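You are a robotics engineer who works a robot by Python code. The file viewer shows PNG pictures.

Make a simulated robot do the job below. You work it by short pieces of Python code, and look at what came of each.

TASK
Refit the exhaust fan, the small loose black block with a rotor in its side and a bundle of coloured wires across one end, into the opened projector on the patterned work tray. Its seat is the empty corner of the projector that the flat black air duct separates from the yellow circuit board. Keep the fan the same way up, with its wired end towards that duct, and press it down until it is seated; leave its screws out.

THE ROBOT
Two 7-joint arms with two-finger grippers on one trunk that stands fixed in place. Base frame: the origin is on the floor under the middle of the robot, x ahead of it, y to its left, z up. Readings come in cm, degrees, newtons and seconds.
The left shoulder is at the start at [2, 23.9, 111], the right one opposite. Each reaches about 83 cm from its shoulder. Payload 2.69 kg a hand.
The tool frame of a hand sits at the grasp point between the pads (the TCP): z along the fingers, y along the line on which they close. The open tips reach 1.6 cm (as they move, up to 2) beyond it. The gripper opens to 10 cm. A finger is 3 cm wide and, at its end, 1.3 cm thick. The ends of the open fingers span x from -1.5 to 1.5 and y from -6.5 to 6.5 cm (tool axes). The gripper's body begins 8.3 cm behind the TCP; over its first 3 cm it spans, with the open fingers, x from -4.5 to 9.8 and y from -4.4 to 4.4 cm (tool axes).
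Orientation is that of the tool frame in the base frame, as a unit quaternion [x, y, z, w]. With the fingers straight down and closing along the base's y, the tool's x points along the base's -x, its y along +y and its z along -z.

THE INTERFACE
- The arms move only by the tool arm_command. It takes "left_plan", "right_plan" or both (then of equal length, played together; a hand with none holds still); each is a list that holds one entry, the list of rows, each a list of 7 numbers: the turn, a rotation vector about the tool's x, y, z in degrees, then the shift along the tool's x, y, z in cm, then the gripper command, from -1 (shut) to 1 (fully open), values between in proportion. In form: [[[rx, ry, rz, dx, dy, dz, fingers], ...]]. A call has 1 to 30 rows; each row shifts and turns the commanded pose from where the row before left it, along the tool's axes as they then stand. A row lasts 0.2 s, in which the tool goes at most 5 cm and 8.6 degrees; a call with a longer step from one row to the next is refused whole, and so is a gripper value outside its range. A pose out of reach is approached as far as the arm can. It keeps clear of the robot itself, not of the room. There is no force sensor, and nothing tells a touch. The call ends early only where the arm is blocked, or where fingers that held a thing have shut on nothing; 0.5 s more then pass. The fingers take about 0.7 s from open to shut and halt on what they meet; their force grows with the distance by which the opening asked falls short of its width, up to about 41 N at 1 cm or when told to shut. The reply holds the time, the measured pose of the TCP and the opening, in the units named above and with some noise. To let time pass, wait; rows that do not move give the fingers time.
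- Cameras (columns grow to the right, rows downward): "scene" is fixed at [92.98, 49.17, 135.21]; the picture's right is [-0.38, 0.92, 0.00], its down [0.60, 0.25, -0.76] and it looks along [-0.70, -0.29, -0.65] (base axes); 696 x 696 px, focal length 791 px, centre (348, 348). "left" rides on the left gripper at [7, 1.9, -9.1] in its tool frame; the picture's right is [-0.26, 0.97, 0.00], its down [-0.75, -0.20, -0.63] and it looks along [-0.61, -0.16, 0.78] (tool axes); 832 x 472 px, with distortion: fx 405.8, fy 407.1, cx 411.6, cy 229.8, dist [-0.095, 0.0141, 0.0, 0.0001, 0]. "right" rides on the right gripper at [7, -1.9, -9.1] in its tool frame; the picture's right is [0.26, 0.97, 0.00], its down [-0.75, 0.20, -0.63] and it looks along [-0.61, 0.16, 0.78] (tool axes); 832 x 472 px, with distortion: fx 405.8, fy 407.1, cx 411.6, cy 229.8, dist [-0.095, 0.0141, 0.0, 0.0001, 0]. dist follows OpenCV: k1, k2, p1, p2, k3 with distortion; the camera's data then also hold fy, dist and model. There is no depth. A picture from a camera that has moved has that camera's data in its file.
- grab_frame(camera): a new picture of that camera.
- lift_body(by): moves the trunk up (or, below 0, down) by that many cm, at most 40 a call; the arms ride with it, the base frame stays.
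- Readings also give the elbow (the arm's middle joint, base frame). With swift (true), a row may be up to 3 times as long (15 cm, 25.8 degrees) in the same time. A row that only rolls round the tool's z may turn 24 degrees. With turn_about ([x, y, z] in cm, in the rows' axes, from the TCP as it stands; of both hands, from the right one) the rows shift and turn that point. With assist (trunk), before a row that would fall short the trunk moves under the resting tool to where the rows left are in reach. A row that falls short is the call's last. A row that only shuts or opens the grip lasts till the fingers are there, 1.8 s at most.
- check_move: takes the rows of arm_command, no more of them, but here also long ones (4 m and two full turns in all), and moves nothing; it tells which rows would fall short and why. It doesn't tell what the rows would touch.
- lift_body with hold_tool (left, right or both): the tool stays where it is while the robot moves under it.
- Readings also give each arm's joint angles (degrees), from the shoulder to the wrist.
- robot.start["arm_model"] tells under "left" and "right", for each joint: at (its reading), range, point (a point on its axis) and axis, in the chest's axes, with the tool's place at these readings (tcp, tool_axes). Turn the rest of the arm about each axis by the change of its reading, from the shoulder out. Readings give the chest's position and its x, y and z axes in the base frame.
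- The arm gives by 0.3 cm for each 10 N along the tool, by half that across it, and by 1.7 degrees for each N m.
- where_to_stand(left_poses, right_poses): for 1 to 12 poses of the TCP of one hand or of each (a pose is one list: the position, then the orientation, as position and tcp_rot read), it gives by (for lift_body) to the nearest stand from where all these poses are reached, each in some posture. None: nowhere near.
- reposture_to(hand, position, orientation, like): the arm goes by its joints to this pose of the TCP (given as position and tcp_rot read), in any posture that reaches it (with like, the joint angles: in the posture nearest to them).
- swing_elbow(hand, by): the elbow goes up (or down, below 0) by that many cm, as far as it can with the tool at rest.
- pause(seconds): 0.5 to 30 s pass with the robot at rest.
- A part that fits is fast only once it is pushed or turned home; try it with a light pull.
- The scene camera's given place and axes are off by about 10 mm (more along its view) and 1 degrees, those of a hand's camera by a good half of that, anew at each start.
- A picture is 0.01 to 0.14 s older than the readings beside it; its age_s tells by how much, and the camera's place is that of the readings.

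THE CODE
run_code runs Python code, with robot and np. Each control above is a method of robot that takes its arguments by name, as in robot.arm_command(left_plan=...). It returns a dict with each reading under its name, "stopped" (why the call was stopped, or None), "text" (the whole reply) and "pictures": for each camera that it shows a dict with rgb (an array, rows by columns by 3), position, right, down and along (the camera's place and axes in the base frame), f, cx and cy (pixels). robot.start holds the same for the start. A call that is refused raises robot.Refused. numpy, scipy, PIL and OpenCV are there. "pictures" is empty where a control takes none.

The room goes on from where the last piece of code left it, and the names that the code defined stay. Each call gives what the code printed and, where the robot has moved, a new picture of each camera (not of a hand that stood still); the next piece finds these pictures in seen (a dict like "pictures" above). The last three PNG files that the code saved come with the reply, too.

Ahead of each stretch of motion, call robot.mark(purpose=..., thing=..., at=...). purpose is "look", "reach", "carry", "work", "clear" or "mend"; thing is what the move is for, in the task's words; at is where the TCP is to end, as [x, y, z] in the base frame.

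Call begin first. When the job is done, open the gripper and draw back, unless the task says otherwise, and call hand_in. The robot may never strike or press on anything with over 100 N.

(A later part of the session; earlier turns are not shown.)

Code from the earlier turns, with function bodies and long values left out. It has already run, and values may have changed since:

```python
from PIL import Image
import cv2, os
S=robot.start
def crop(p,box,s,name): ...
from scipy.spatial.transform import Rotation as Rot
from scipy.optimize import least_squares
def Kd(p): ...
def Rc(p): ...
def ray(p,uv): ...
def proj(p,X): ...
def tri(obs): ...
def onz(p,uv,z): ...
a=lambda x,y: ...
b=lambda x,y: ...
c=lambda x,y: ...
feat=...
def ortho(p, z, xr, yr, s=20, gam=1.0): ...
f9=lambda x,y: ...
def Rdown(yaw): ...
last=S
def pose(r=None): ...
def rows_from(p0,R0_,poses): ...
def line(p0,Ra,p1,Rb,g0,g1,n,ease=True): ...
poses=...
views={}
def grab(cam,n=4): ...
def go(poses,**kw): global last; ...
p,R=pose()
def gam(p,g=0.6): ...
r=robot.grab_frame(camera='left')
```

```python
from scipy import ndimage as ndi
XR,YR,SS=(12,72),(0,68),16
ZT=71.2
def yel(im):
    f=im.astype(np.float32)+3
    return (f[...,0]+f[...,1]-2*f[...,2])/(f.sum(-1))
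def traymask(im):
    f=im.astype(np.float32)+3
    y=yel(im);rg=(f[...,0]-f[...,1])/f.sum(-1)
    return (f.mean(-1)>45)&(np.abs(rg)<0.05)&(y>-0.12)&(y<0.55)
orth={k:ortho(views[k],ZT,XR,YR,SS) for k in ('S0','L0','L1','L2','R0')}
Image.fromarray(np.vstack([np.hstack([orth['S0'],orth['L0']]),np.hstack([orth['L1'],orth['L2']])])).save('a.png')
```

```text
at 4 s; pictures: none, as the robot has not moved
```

View /workdir/runs/start0/a.png

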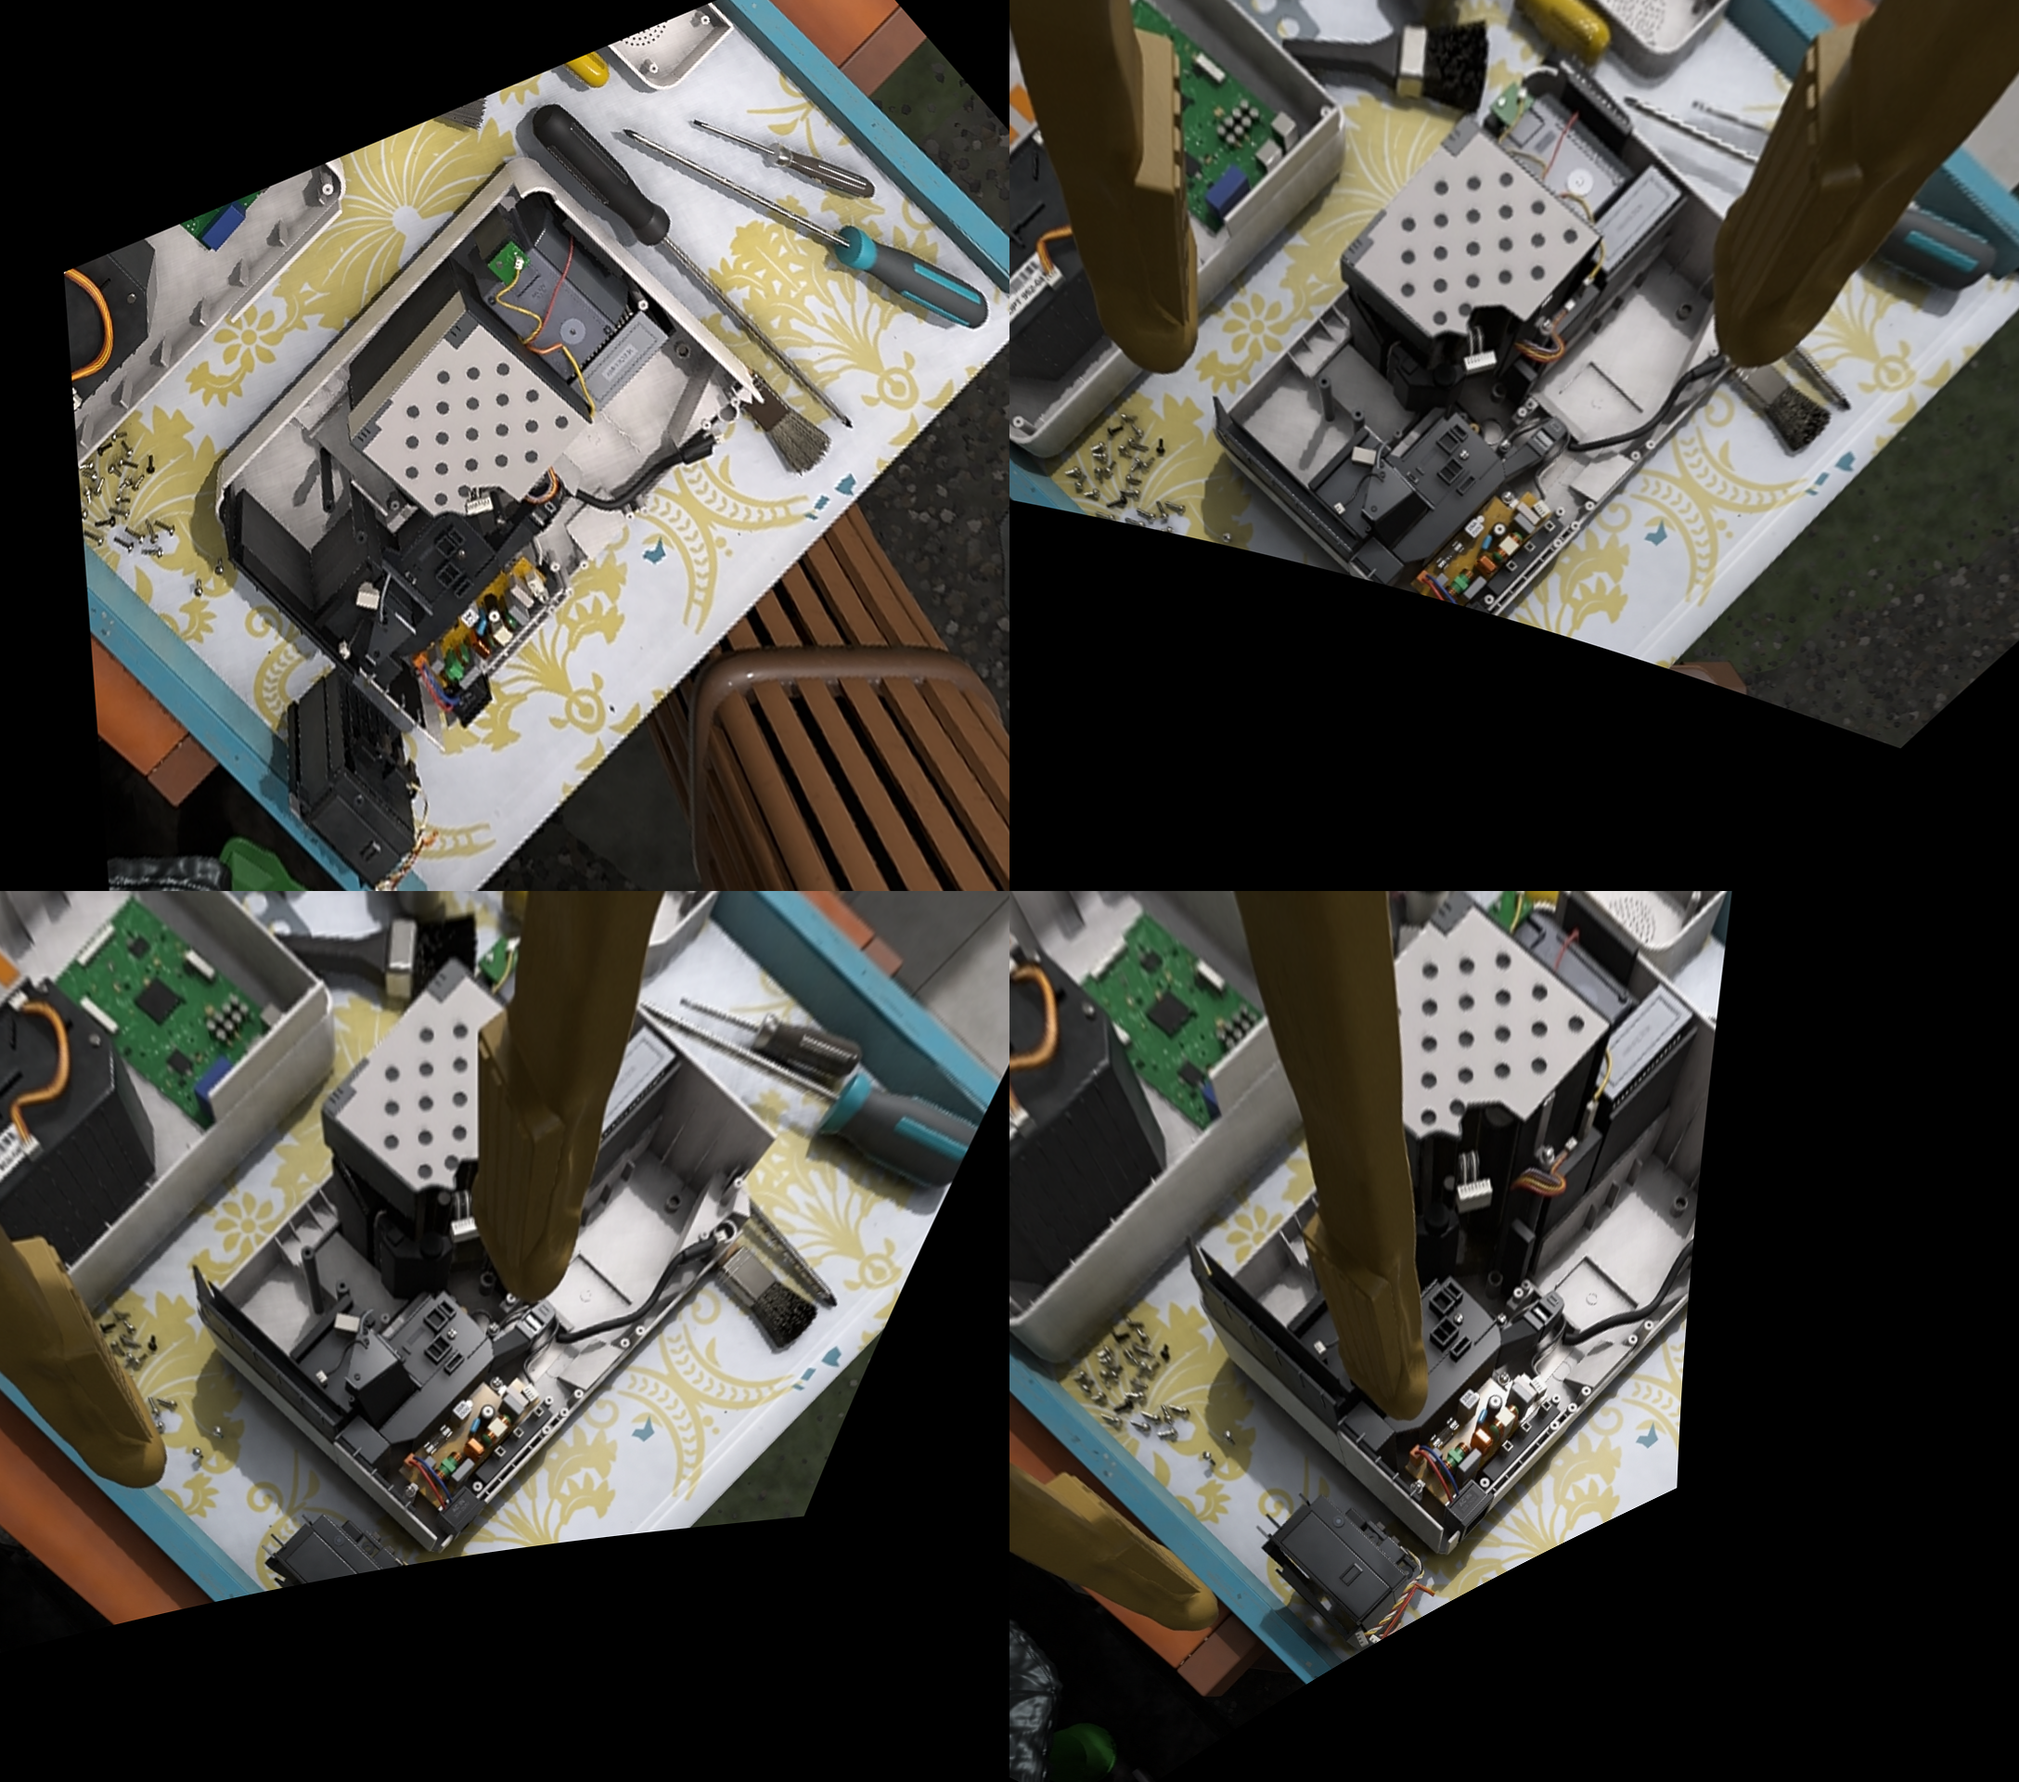

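```python
def o2w(c_,r_,z,xr=XR,yr=YR,s=SS): return np.array([xr[1]-r_/s,yr[1]-c_/s,z])
def subpix(res,loc):
    x,y=loc
    if not(0<x<res.shape[1]-1 and 0<y<res.shape[0]-1): return None
    dx=0.5*(res[y,x-1]-res[y,x+1])/(res[y,x-1]-2*res[y,x]+res[y,x+1]);dy=0.5*(res[y-1,x]-res[y+1,x])/(res[y-1,x]-2*res[y,x]+res[y+1,x])
    return x+dx,y+dy
def tray_matches(V,keys,pairs,z,h=16,sr=24):
    O={k:ortho(V[k],z,XR,YR,SS) for k in keys}
    Yl={k:cv2.GaussianBlur(yel(O[k]),(0,0),1.2) for k in keys}
    M={k:ndi.uniform_filter(traymask(O[k]).astype(float),2*h+1)>0.985 for k in keys}
    out=[]
    for ka,kb in pairs:
        pts=cv2.goodFeaturesToTrack(Yl[ka],300,0.05,14,mask=M[ka].astype(np.uint8),blockSize=15)
        n=0
        if pts is None: continue
        for x,y in pts[:,0].astype(int):
            if min(x,y)<h+sr or y+h+sr>=Yl[ka].shape[0] or x+h+sr>=Yl[ka].shape[1]: continue
            T=Yl[ka][y-h:y+h+1,x-h:x+h+1]
            if T.std()<0.06: continue
            res=cv2.matchTemplate(Yl[kb][y-h-sr:y+h+sr+1,x-h-sr:x+h+sr+1],T,cv2.TM_CCOEFF_NORMED)
            _,mx,_,loc=cv2.minMaxLoc(res)
            sp=subpix(res,loc)
            if mx<0.9 or sp is None: continue
            xb,yb=x-sr+sp[0],y-sr+sp[1]
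            if not M[kb][int(yb),int(xb)]: continue
            out.append((ka,proj(V[ka],o2w(x,y,z))[0],kb,proj(V[kb],o2w(xb,yb,z))[0]));n+=1
        print(ka,kb,n,end='; ')
    return out
import itertools
keys=['L0','L1','L2','S0','R0']
TM=tray_matches(views,keys,list(itertools.combinations(keys,2)),ZT)
# dots of the perforated plate
def dots(p,z=78.5):
    xr,yr,s=(38,62),(25,48),30
    o=ortho(p,z,xr,yr,s).astype(np.float32).mean(-1)
    g=cv2.GaussianBlur(o,(0,0),1.5)
    bg=cv2.morphologyEx(g,cv2.MORPH_CLOSE,cv2.getStructuringElement(cv2.MORPH_ELLIPSE,(35,35)))
    m=(g<0.7*bg)&(bg>110)
    lab,n=ndi.label(m);out=[]
    for i,sl in enumerate(ndi.find_objects(lab)):
        mm=lab[sl]==i+1;A=mm.sum();hh,ww=mm.shape
        if 200<A<700 and abs(hh-ww)<=4 and A/(hh*ww)>0.7:
            r_,c_=ndi.center_of_mass(mm);out.append(o2w(c_+sl[1].start,r_+sl[0].start,z,xr,yr,s))
    return np.array(out)
D={k:dots(views[k]) for k in keys}
for k in keys: print(k,len(D[k]),D[k][:3])
```

```text
L0 L1 71; L0 L2 26; L0 S0 60; L0 R0 22; L1 L2 48; L1 S0 61; L1 R0 34; L2 S0 23; L2 R0 9; S0 R0 78; L0 21 [[53.33 36.37 78.5 ]
 [53.12 38.11 78.5 ]
 [52.89 39.86 78.5 ]]
L1 13 [[52.52 38.25 78.5 ]
 [52.31 39.96 78.5 ]
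 [50.81 38.26 78.5 ]]
L2 18 [[51.67 36.77 78.5 ]
 [51.44 38.44 78.5 ]
 [51.22 40.11 78.5 ]]
S0 20 [[52.38 35.85 78.5 ]
 [52.14 37.63 78.5 ]
 [51.9  39.41 78.5 ]]
R0 15 [[53.54 39.16 78.5 ]
 [51.91 37.39 78.5 ]
 [51.71 39.22 78.5 ]]
at 4 s; pictures: none, as the robot has not moved
```

```python
def adj(p,d):
    q=dict(p);R_=Rc(p);U,_,Vt=np.linalg.svd(R_);R_=U@Vt
    q['position']=np.array(p['position'])+R_@d[3:6]
    R2=R_@Rot.from_rotvec(d[:3],degrees=True).as_matrix()
    q['right'],q['down'],q['along']=R2.T
    return q
def norm_uv(p,uvs):
    K,d=Kd(p);n=cv2.undistortPointsIter(np.array(uvs,float).reshape(-1,1,2),K,d,None,None,(3,50,1e-9))[:,0]
    return np.c_[n,np.ones(len(n))]
def BA(views,keys,TM,PTS,z0=71.2,extra=None,sv=(0.12,0.05)):
    Lk=[k for k in keys if k[0]=='L']
    grp={}
    for ka,ua,kb,ub in TM: grp.setdefault((ka,kb),[]).append((ua,ub))
    G=[(ka,kb,np.array([v[0] for v in vs]),np.array([v[1] for v in vs])) for (ka,kb),vs in grp.items()]
    G=[(ka,kb,ua,ub,norm_uv(views[ka],ua),norm_uv(views[kb],ub)) for ka,kb,ua,ub in G]
    PN=[[(k,np.array(uv),norm_uv(views[k],[uv])[0]) for k,uv in o.items()] for o in PTS]
    def cams(x):
        C={}
        for k in views:
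            if k[0]=='L':
                C[k]=adj(views[k],x[0:6])
                if k in Lk: i=Lk.index(k);C[k]=adj(C[k],x[19+6*i:25+6*i])
            elif k[0]=='S': C[k]=adj(views[k],x[6:12])
            else: C[k]=adj(views[k],x[12:18])
        return C
    def res(x,split=False):
        C=cams(x);z=x[18];r=[]
        for ka,kb,ua,ub,na,nb in G:
            Xs=[]
            for k,n in((ka,na),(kb,nb)):
                v=n@Rc(C[k]).T;o=C[k]['position'];Xs.append(o+v*((z-o[2])/v[:,2])[:,None])
            X=(Xs[0]+Xs[1])/2
            r+=[(proj(C[ka],X)-ua).ravel()/0.3,(proj(C[kb],X)-ub).ravel()/0.3]
        for o in PN:
            A=np.zeros((3,3));b_=np.zeros(3)
            for k,uv,n in o:
                v=Rc(C[k])@n;v/=np.linalg.norm(v);M=np.eye(3)-np.outer(v,v);A+=M;b_+=M@C[k]['position']
            X=np.linalg.solve(A,b_)
            for k,uv,n in o: r.append((proj(C[k],X)[0]-uv)/0.3)
        r=np.concatenate(r)
        if split: return r*0.3
        r=np.sign(r)*np.sqrt(2*np.log1p(r*r/2))
        pr=[x[0:3]/0.45,x[3:6]/0.4,x[6:9]/0.8,x[9:12]/1.0,x[12:15]/0.45,x[15:18]/0.4]
        for i in range(len(Lk)): pr+=[x[19+6*i:22+6*i]/sv[0],x[22+6*i:25+6*i]/sv[1]]
        if extra: pr.append(extra(x,C))
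        return np.concatenate([r]+pr)
    x0=np.zeros(19+6*len(Lk));x0[18]=z0
    s=least_squares(res,x0,x_scale=0.1,diff_step=None)
    cov=np.linalg.inv(s.jac.T@s.jac);sd=np.sqrt(np.diag(cov))
    rr=res(s.x,True)
    print('median px',np.median(np.abs(rr)),'p95',np.percentile(np.abs(rr),95))
    print('L',s.x[:6],'sd',sd[:6]);print('S',s.x[6:12],sd[6:12]);print('R',s.x[12:18]);print('zt',s.x[18],sd[18]);print(s.x[19:].reshape(-1,6))
    return s.x,cams(s.x)
PTS=[{'S0':u,'L0':v,'R0':w} for u,v,w in feat.values()]
x,C=BA(views,keys,TM,PTS)
D={k:dots(C[k],78.0) for k in keys}
for k in keys: print(k,len(D[k]),D[k][:3].tolist())
```

```text
median px 0.04490111144626496 p95 0.2862475062606648
L [-0.41 -0.49  0.4  -0.01 -0.15 -0.5 ] sd [0.08 0.18 0.21 0.11 0.2  0.22]
S [-0.49 -0.49  0.6  -0.15  0.7  -2.36] [0.04 0.2  0.17 0.35 0.25 0.39]
R [-0.03 -0.07 -0.44  0.01 -0.07  0.52]
zt 69.84456468168874 0.3275353614066221
[[-0.09  0.05  0.02 -0.02 -0.01  0.01]
 [ 0.01 -0.04 -0.03  0.03 -0.01  0.03]
 [ 0.05 -0.05  0.03 -0.01  0.02 -0.04]]
L0 21 [[54.00067854113656, 35.81374045801527, 78.0], [53.79419568822554, 37.622139303482584, 78.0], [53.56747769667478, 39.43146796431468, 78.0]]
L1 13 [[53.651269841269844, 37.63769841269841, 78.0], [53.44001670843776, 39.422890559732664, 78.0], [51.8375, 37.66846405228758, 78.0]]
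L2 20 [[61.221681415929204, 34.04174041297935, 78.0], [60.06153846153846, 32.843589743589746, 78.0], [53.639529411764705, 35.84062745098039, 78.0]]
S0 20 [[54.48126520681265, 35.80705596107056, 78.0], [54.24543946932007, 37.626948590381424, 78.0], [54.02443890274314, 39.44397339983375, 78.0]]
R0 15 [[53.60442561205273, 39.08662900188324, 78.0], [52.001084812623276, 37.31854043392505, 78.0], [51.77619047619048, 39.1265306122449, 78.0]]
at 4 s; pictures: none, as the robot has not moved
```

```python
D={k:dots(C[k],78.2) for k in keys}
DP=[]
for X in D['L0']:
    o={}
    for k in keys:
        d=np.linalg.norm(D[k]-X,axis=1)
        if d.min()<0.5: o[k]=proj(C[k],D[k][d.argmin()])[0]
    if len(o)>=3: DP.append(o)
print(len(DP))
x,C=BA(views,keys,TM,PTS+DP,z0=70)
from PIL import ImageDraw
def show(p,box,s,name,pts=(),lines=(),g=0.7,save=True):
    im=Image.fromarray(gam(p,g)).crop(box);im=im.resize((int(im.width*s),int(im.height*s)),Image.BICUBIC)
    d=ImageDraw.Draw(im)
    tf=lambda X:[( (u+.5-box[0])*s,(v+.5-box[1])*s) for u,v in proj(p,X)]
    for X in pts:
        u,v=tf(X)[0];d.line([u-5,v,u+5,v],fill=(255,0,0));d.line([u,v-5,u,v+5],fill=(255,0,0))
    for l in lines:
        l=np.array(l,float);ll=np.vstack([np.linspace(l[i],l[i+1],8) for i in range(len(l)-1)])
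        d.line(tf(ll),fill=(0,255,0))
    if save: im.save(name)
    return im
def fingerlines(p,R,op,tip=1.6):
    out=[]
    for sg in(1,-1):
        y0,y1=sg*op/2,sg*(op/2+1.3)
        out.append(p+R.apply([[-1.5,y0,tip],[1.5,y0,tip],[1.5,y1,tip],[-1.5,y1,tip],[-1.5,y0,tip]]))
        out.append(p+R.apply([[0,y0,tip],[0,y0,-3]]))
    return out
pl,Rl=pose(S);pr,Rr=np.array(S['right_position']),Rot.from_quat(S['right_tcp_rot'])
i1=show(C['S0'],(440,170,640,280),5,'',lines=fingerlines(pl,Rl,10),save=False)
i2=show(C['S0'],(60,70,260,180),5,'',lines=fingerlines(pr,Rr,10),save=False)
p,R=pose()
i3=show(C['S2'],(470,230,670,340),5,'',lines=fingerlines(p,R,7.8),save=False)
Image.fromarray(np.vstack([np.array(i) for i in(i1,i2,i3)])).save('d1.png')
show(C['L2'],(200,80,680,380),2.5,'d2.png',lines=fingerlines(p,R,7.8))
```

```text
0
median px 0.04490186037935474 p95 0.28624807804969515
L [-0.41 -0.49  0.4  -0.01 -0.15 -0.5 ] sd [0.08 0.18 0.21 0.11 0.2  0.22]
S [-0.49 -0.49  0.6  -0.15  0.7  -2.36] [0.04 0.2  0.17 0.35 0.25 0.39]
R [-0.03 -0.07 -0.44  0.01 -0.07  0.52]
zt 69.84454944642548 0.3275348333001578
[[-0.09  0.05  0.02 -0.02 -0.01  0.01]
 [ 0.01 -0.04 -0.03  0.03 -0.01  0.03]
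 [ 0.05 -0.05  0.03 -0.01  0.02 -0.04]]
at 4 s; pictures: d1.png, d2.png
```

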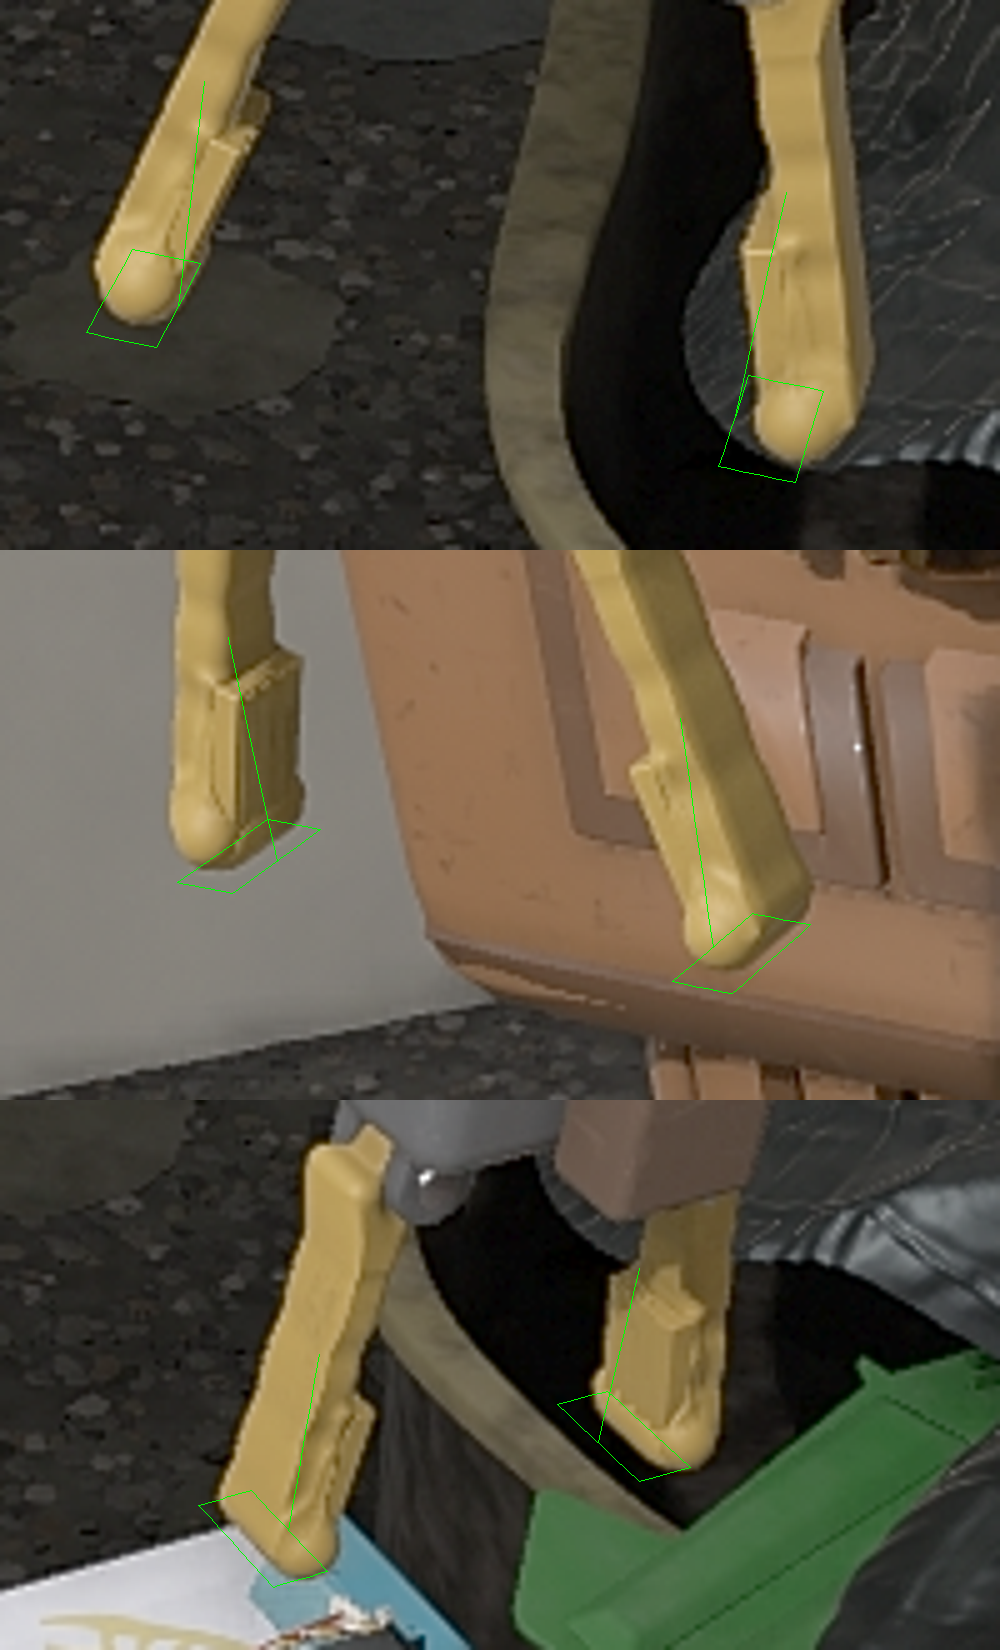

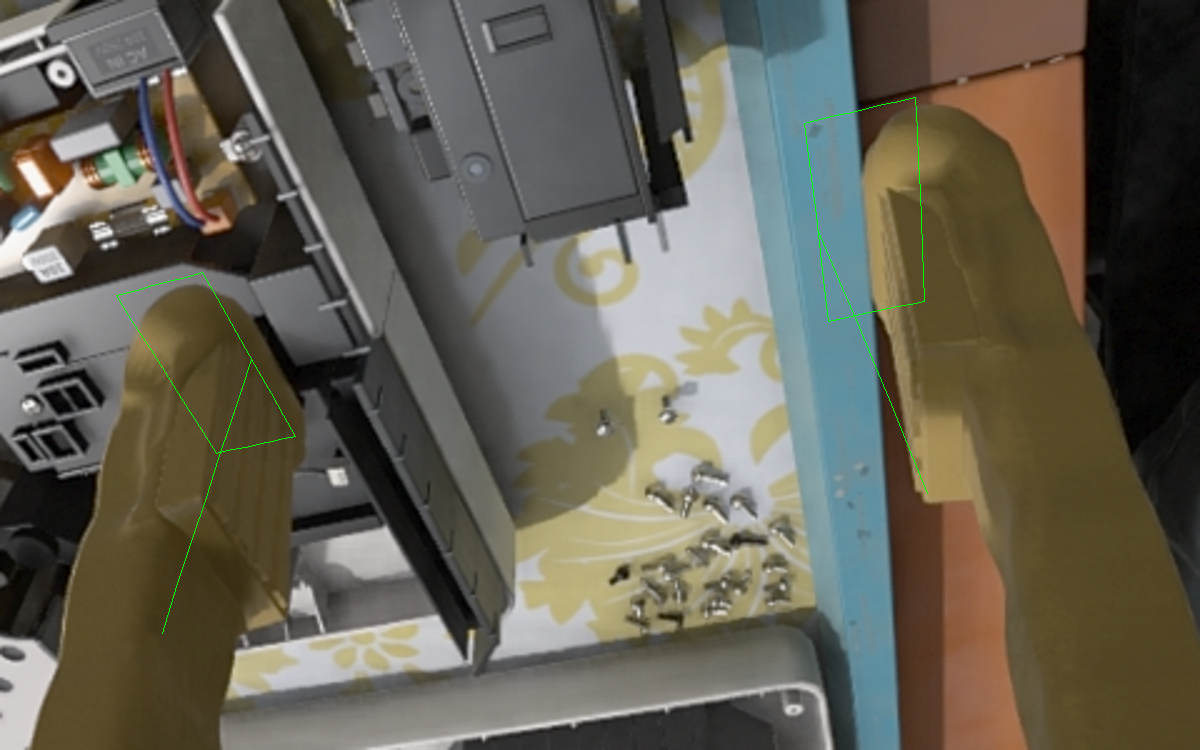

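```python
D={k:dots(C[k],77.7) for k in keys}
DP=[]
for X in D['L0']:
    o={}
    for k in keys:
        d=np.linalg.norm(D[k]-X,axis=1)
        if d.min()<0.4: o[k]=proj(C[k],D[k][d.argmin()])[0]
    if len(o)>=3: DP.append(o)
print(len(DP))
def zoom(p,cx,cy,hw=30,s=8,g=0.6,step=10,stretch=True):
    box=(int(cx-hw),int(cy-hw),int(cx+hw),int(cy+hw))
    im=Image.fromarray(gam(p,g)).crop(box)
    if stretch:
        A=np.array(im).astype(float);lo,hi=np.percentile(A,[0.5,99.5]);im=Image.fromarray(np.clip((A-lo)/(hi-lo)*255,0,255).astype(np.uint8))
    im=im.resize((im.width*s,im.height*s),Image.BICUBIC);d=ImageDraw.Draw(im)
    for u in range(box[0],box[2]):
        if u%step==0: X=(u+.5-box[0])*s;d.line([X,0,X,8],fill=(0,255,255));d.text((X+2,8),str(u),fill=(0,255,255))
    for v in range(box[1],box[3]):
        if v%step==0: Y=(v+.5-box[1])*s;d.line([0,Y,8,Y],fill=(0,255,255));d.text((10,Y-5),str(v),fill=(0,255,255))
    for u in range(box[0],box[2]):
        for v in range(box[1],box[3]):
            if u%step==0 and v%step==0: X=(u+.5-box[0])*s;Y=(v+.5-box[1])*s;d.ellipse([X-1,Y-1,X+1,Y+1],fill=(0,255,255))
    return im
def sheet(ims,ncol,name):
    w=max(i.width for i in ims);h=max(i.height for i in ims);nr=-(-len(ims)//ncol)
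    o=Image.new('RGB',(w*ncol,h*nr))
    for i,im in enumerate(ims): o.paste(im,((i%ncol)*w,(i//ncol)*h))
    o.save(name)
V=views
sheet([zoom(V['L2'],290,300,45,7),zoom(V['L2'],575,250,45,7),zoom(V['L0'],270,310,45,7),zoom(V['L0'],605,248,45,7)],2,'e1.png')
sheet([zoom(V['S2'],535,300,25,12),zoom(V['S2'],603,280,25,12),zoom(V['S0'],480,210,25,12),zoom(V['S0'],598,235,25,12)],2,'e2.png')
```

```text
21
at 4 s; pictures: e1.png, e2.png
```

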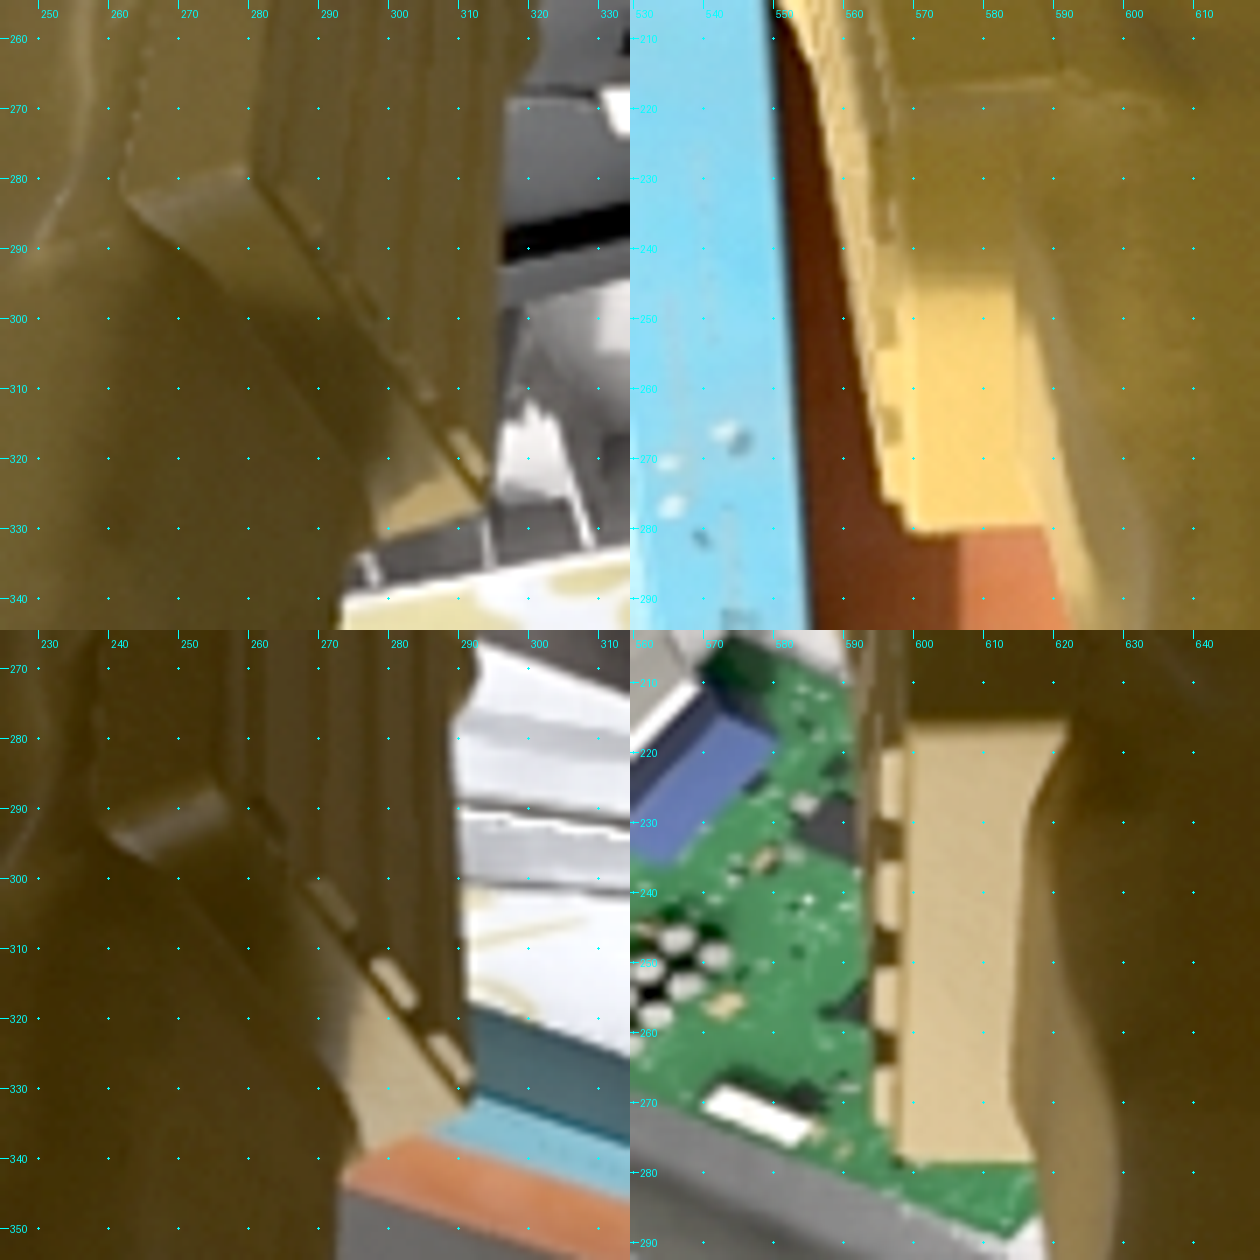

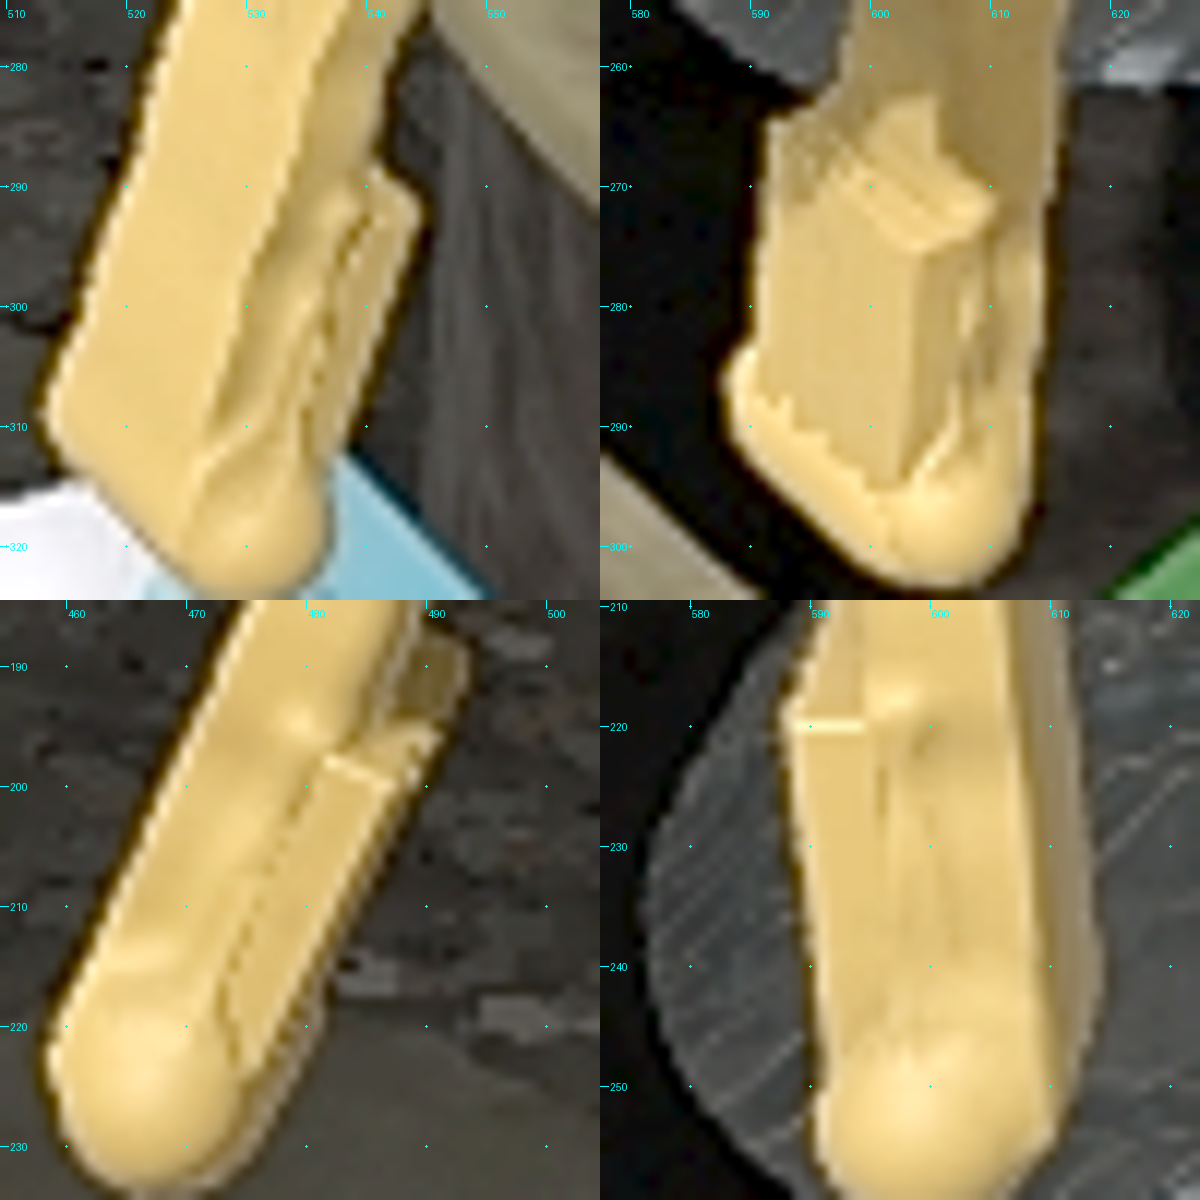

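```python
sheet([zoom(V['R0'],222,248,45,6),zoom(V['R0'],580,315,45,6),zoom(V['S0'],108,105,22,12),zoom(V['S0'],195,120,22,12)],2,'e1.png')
sheet([zoom(V['L0'],483,125,30,10),zoom(V['L1'],410,232,30,10),zoom(V['S0'],516,478,25,12),zoom(V['R0'],740,195,25,12)],2,'e2.png')
sheet([zoom(V['L2'],355,90,45,8),zoom(V['L1'],425,35,35,10),zoom(V['L2'],440,150,45,8),zoom(V['L1'],490,35,35,10)],2,'e3.png')
```

```text
at 4 s; pictures: e1.png, e2.png, e3.png
```

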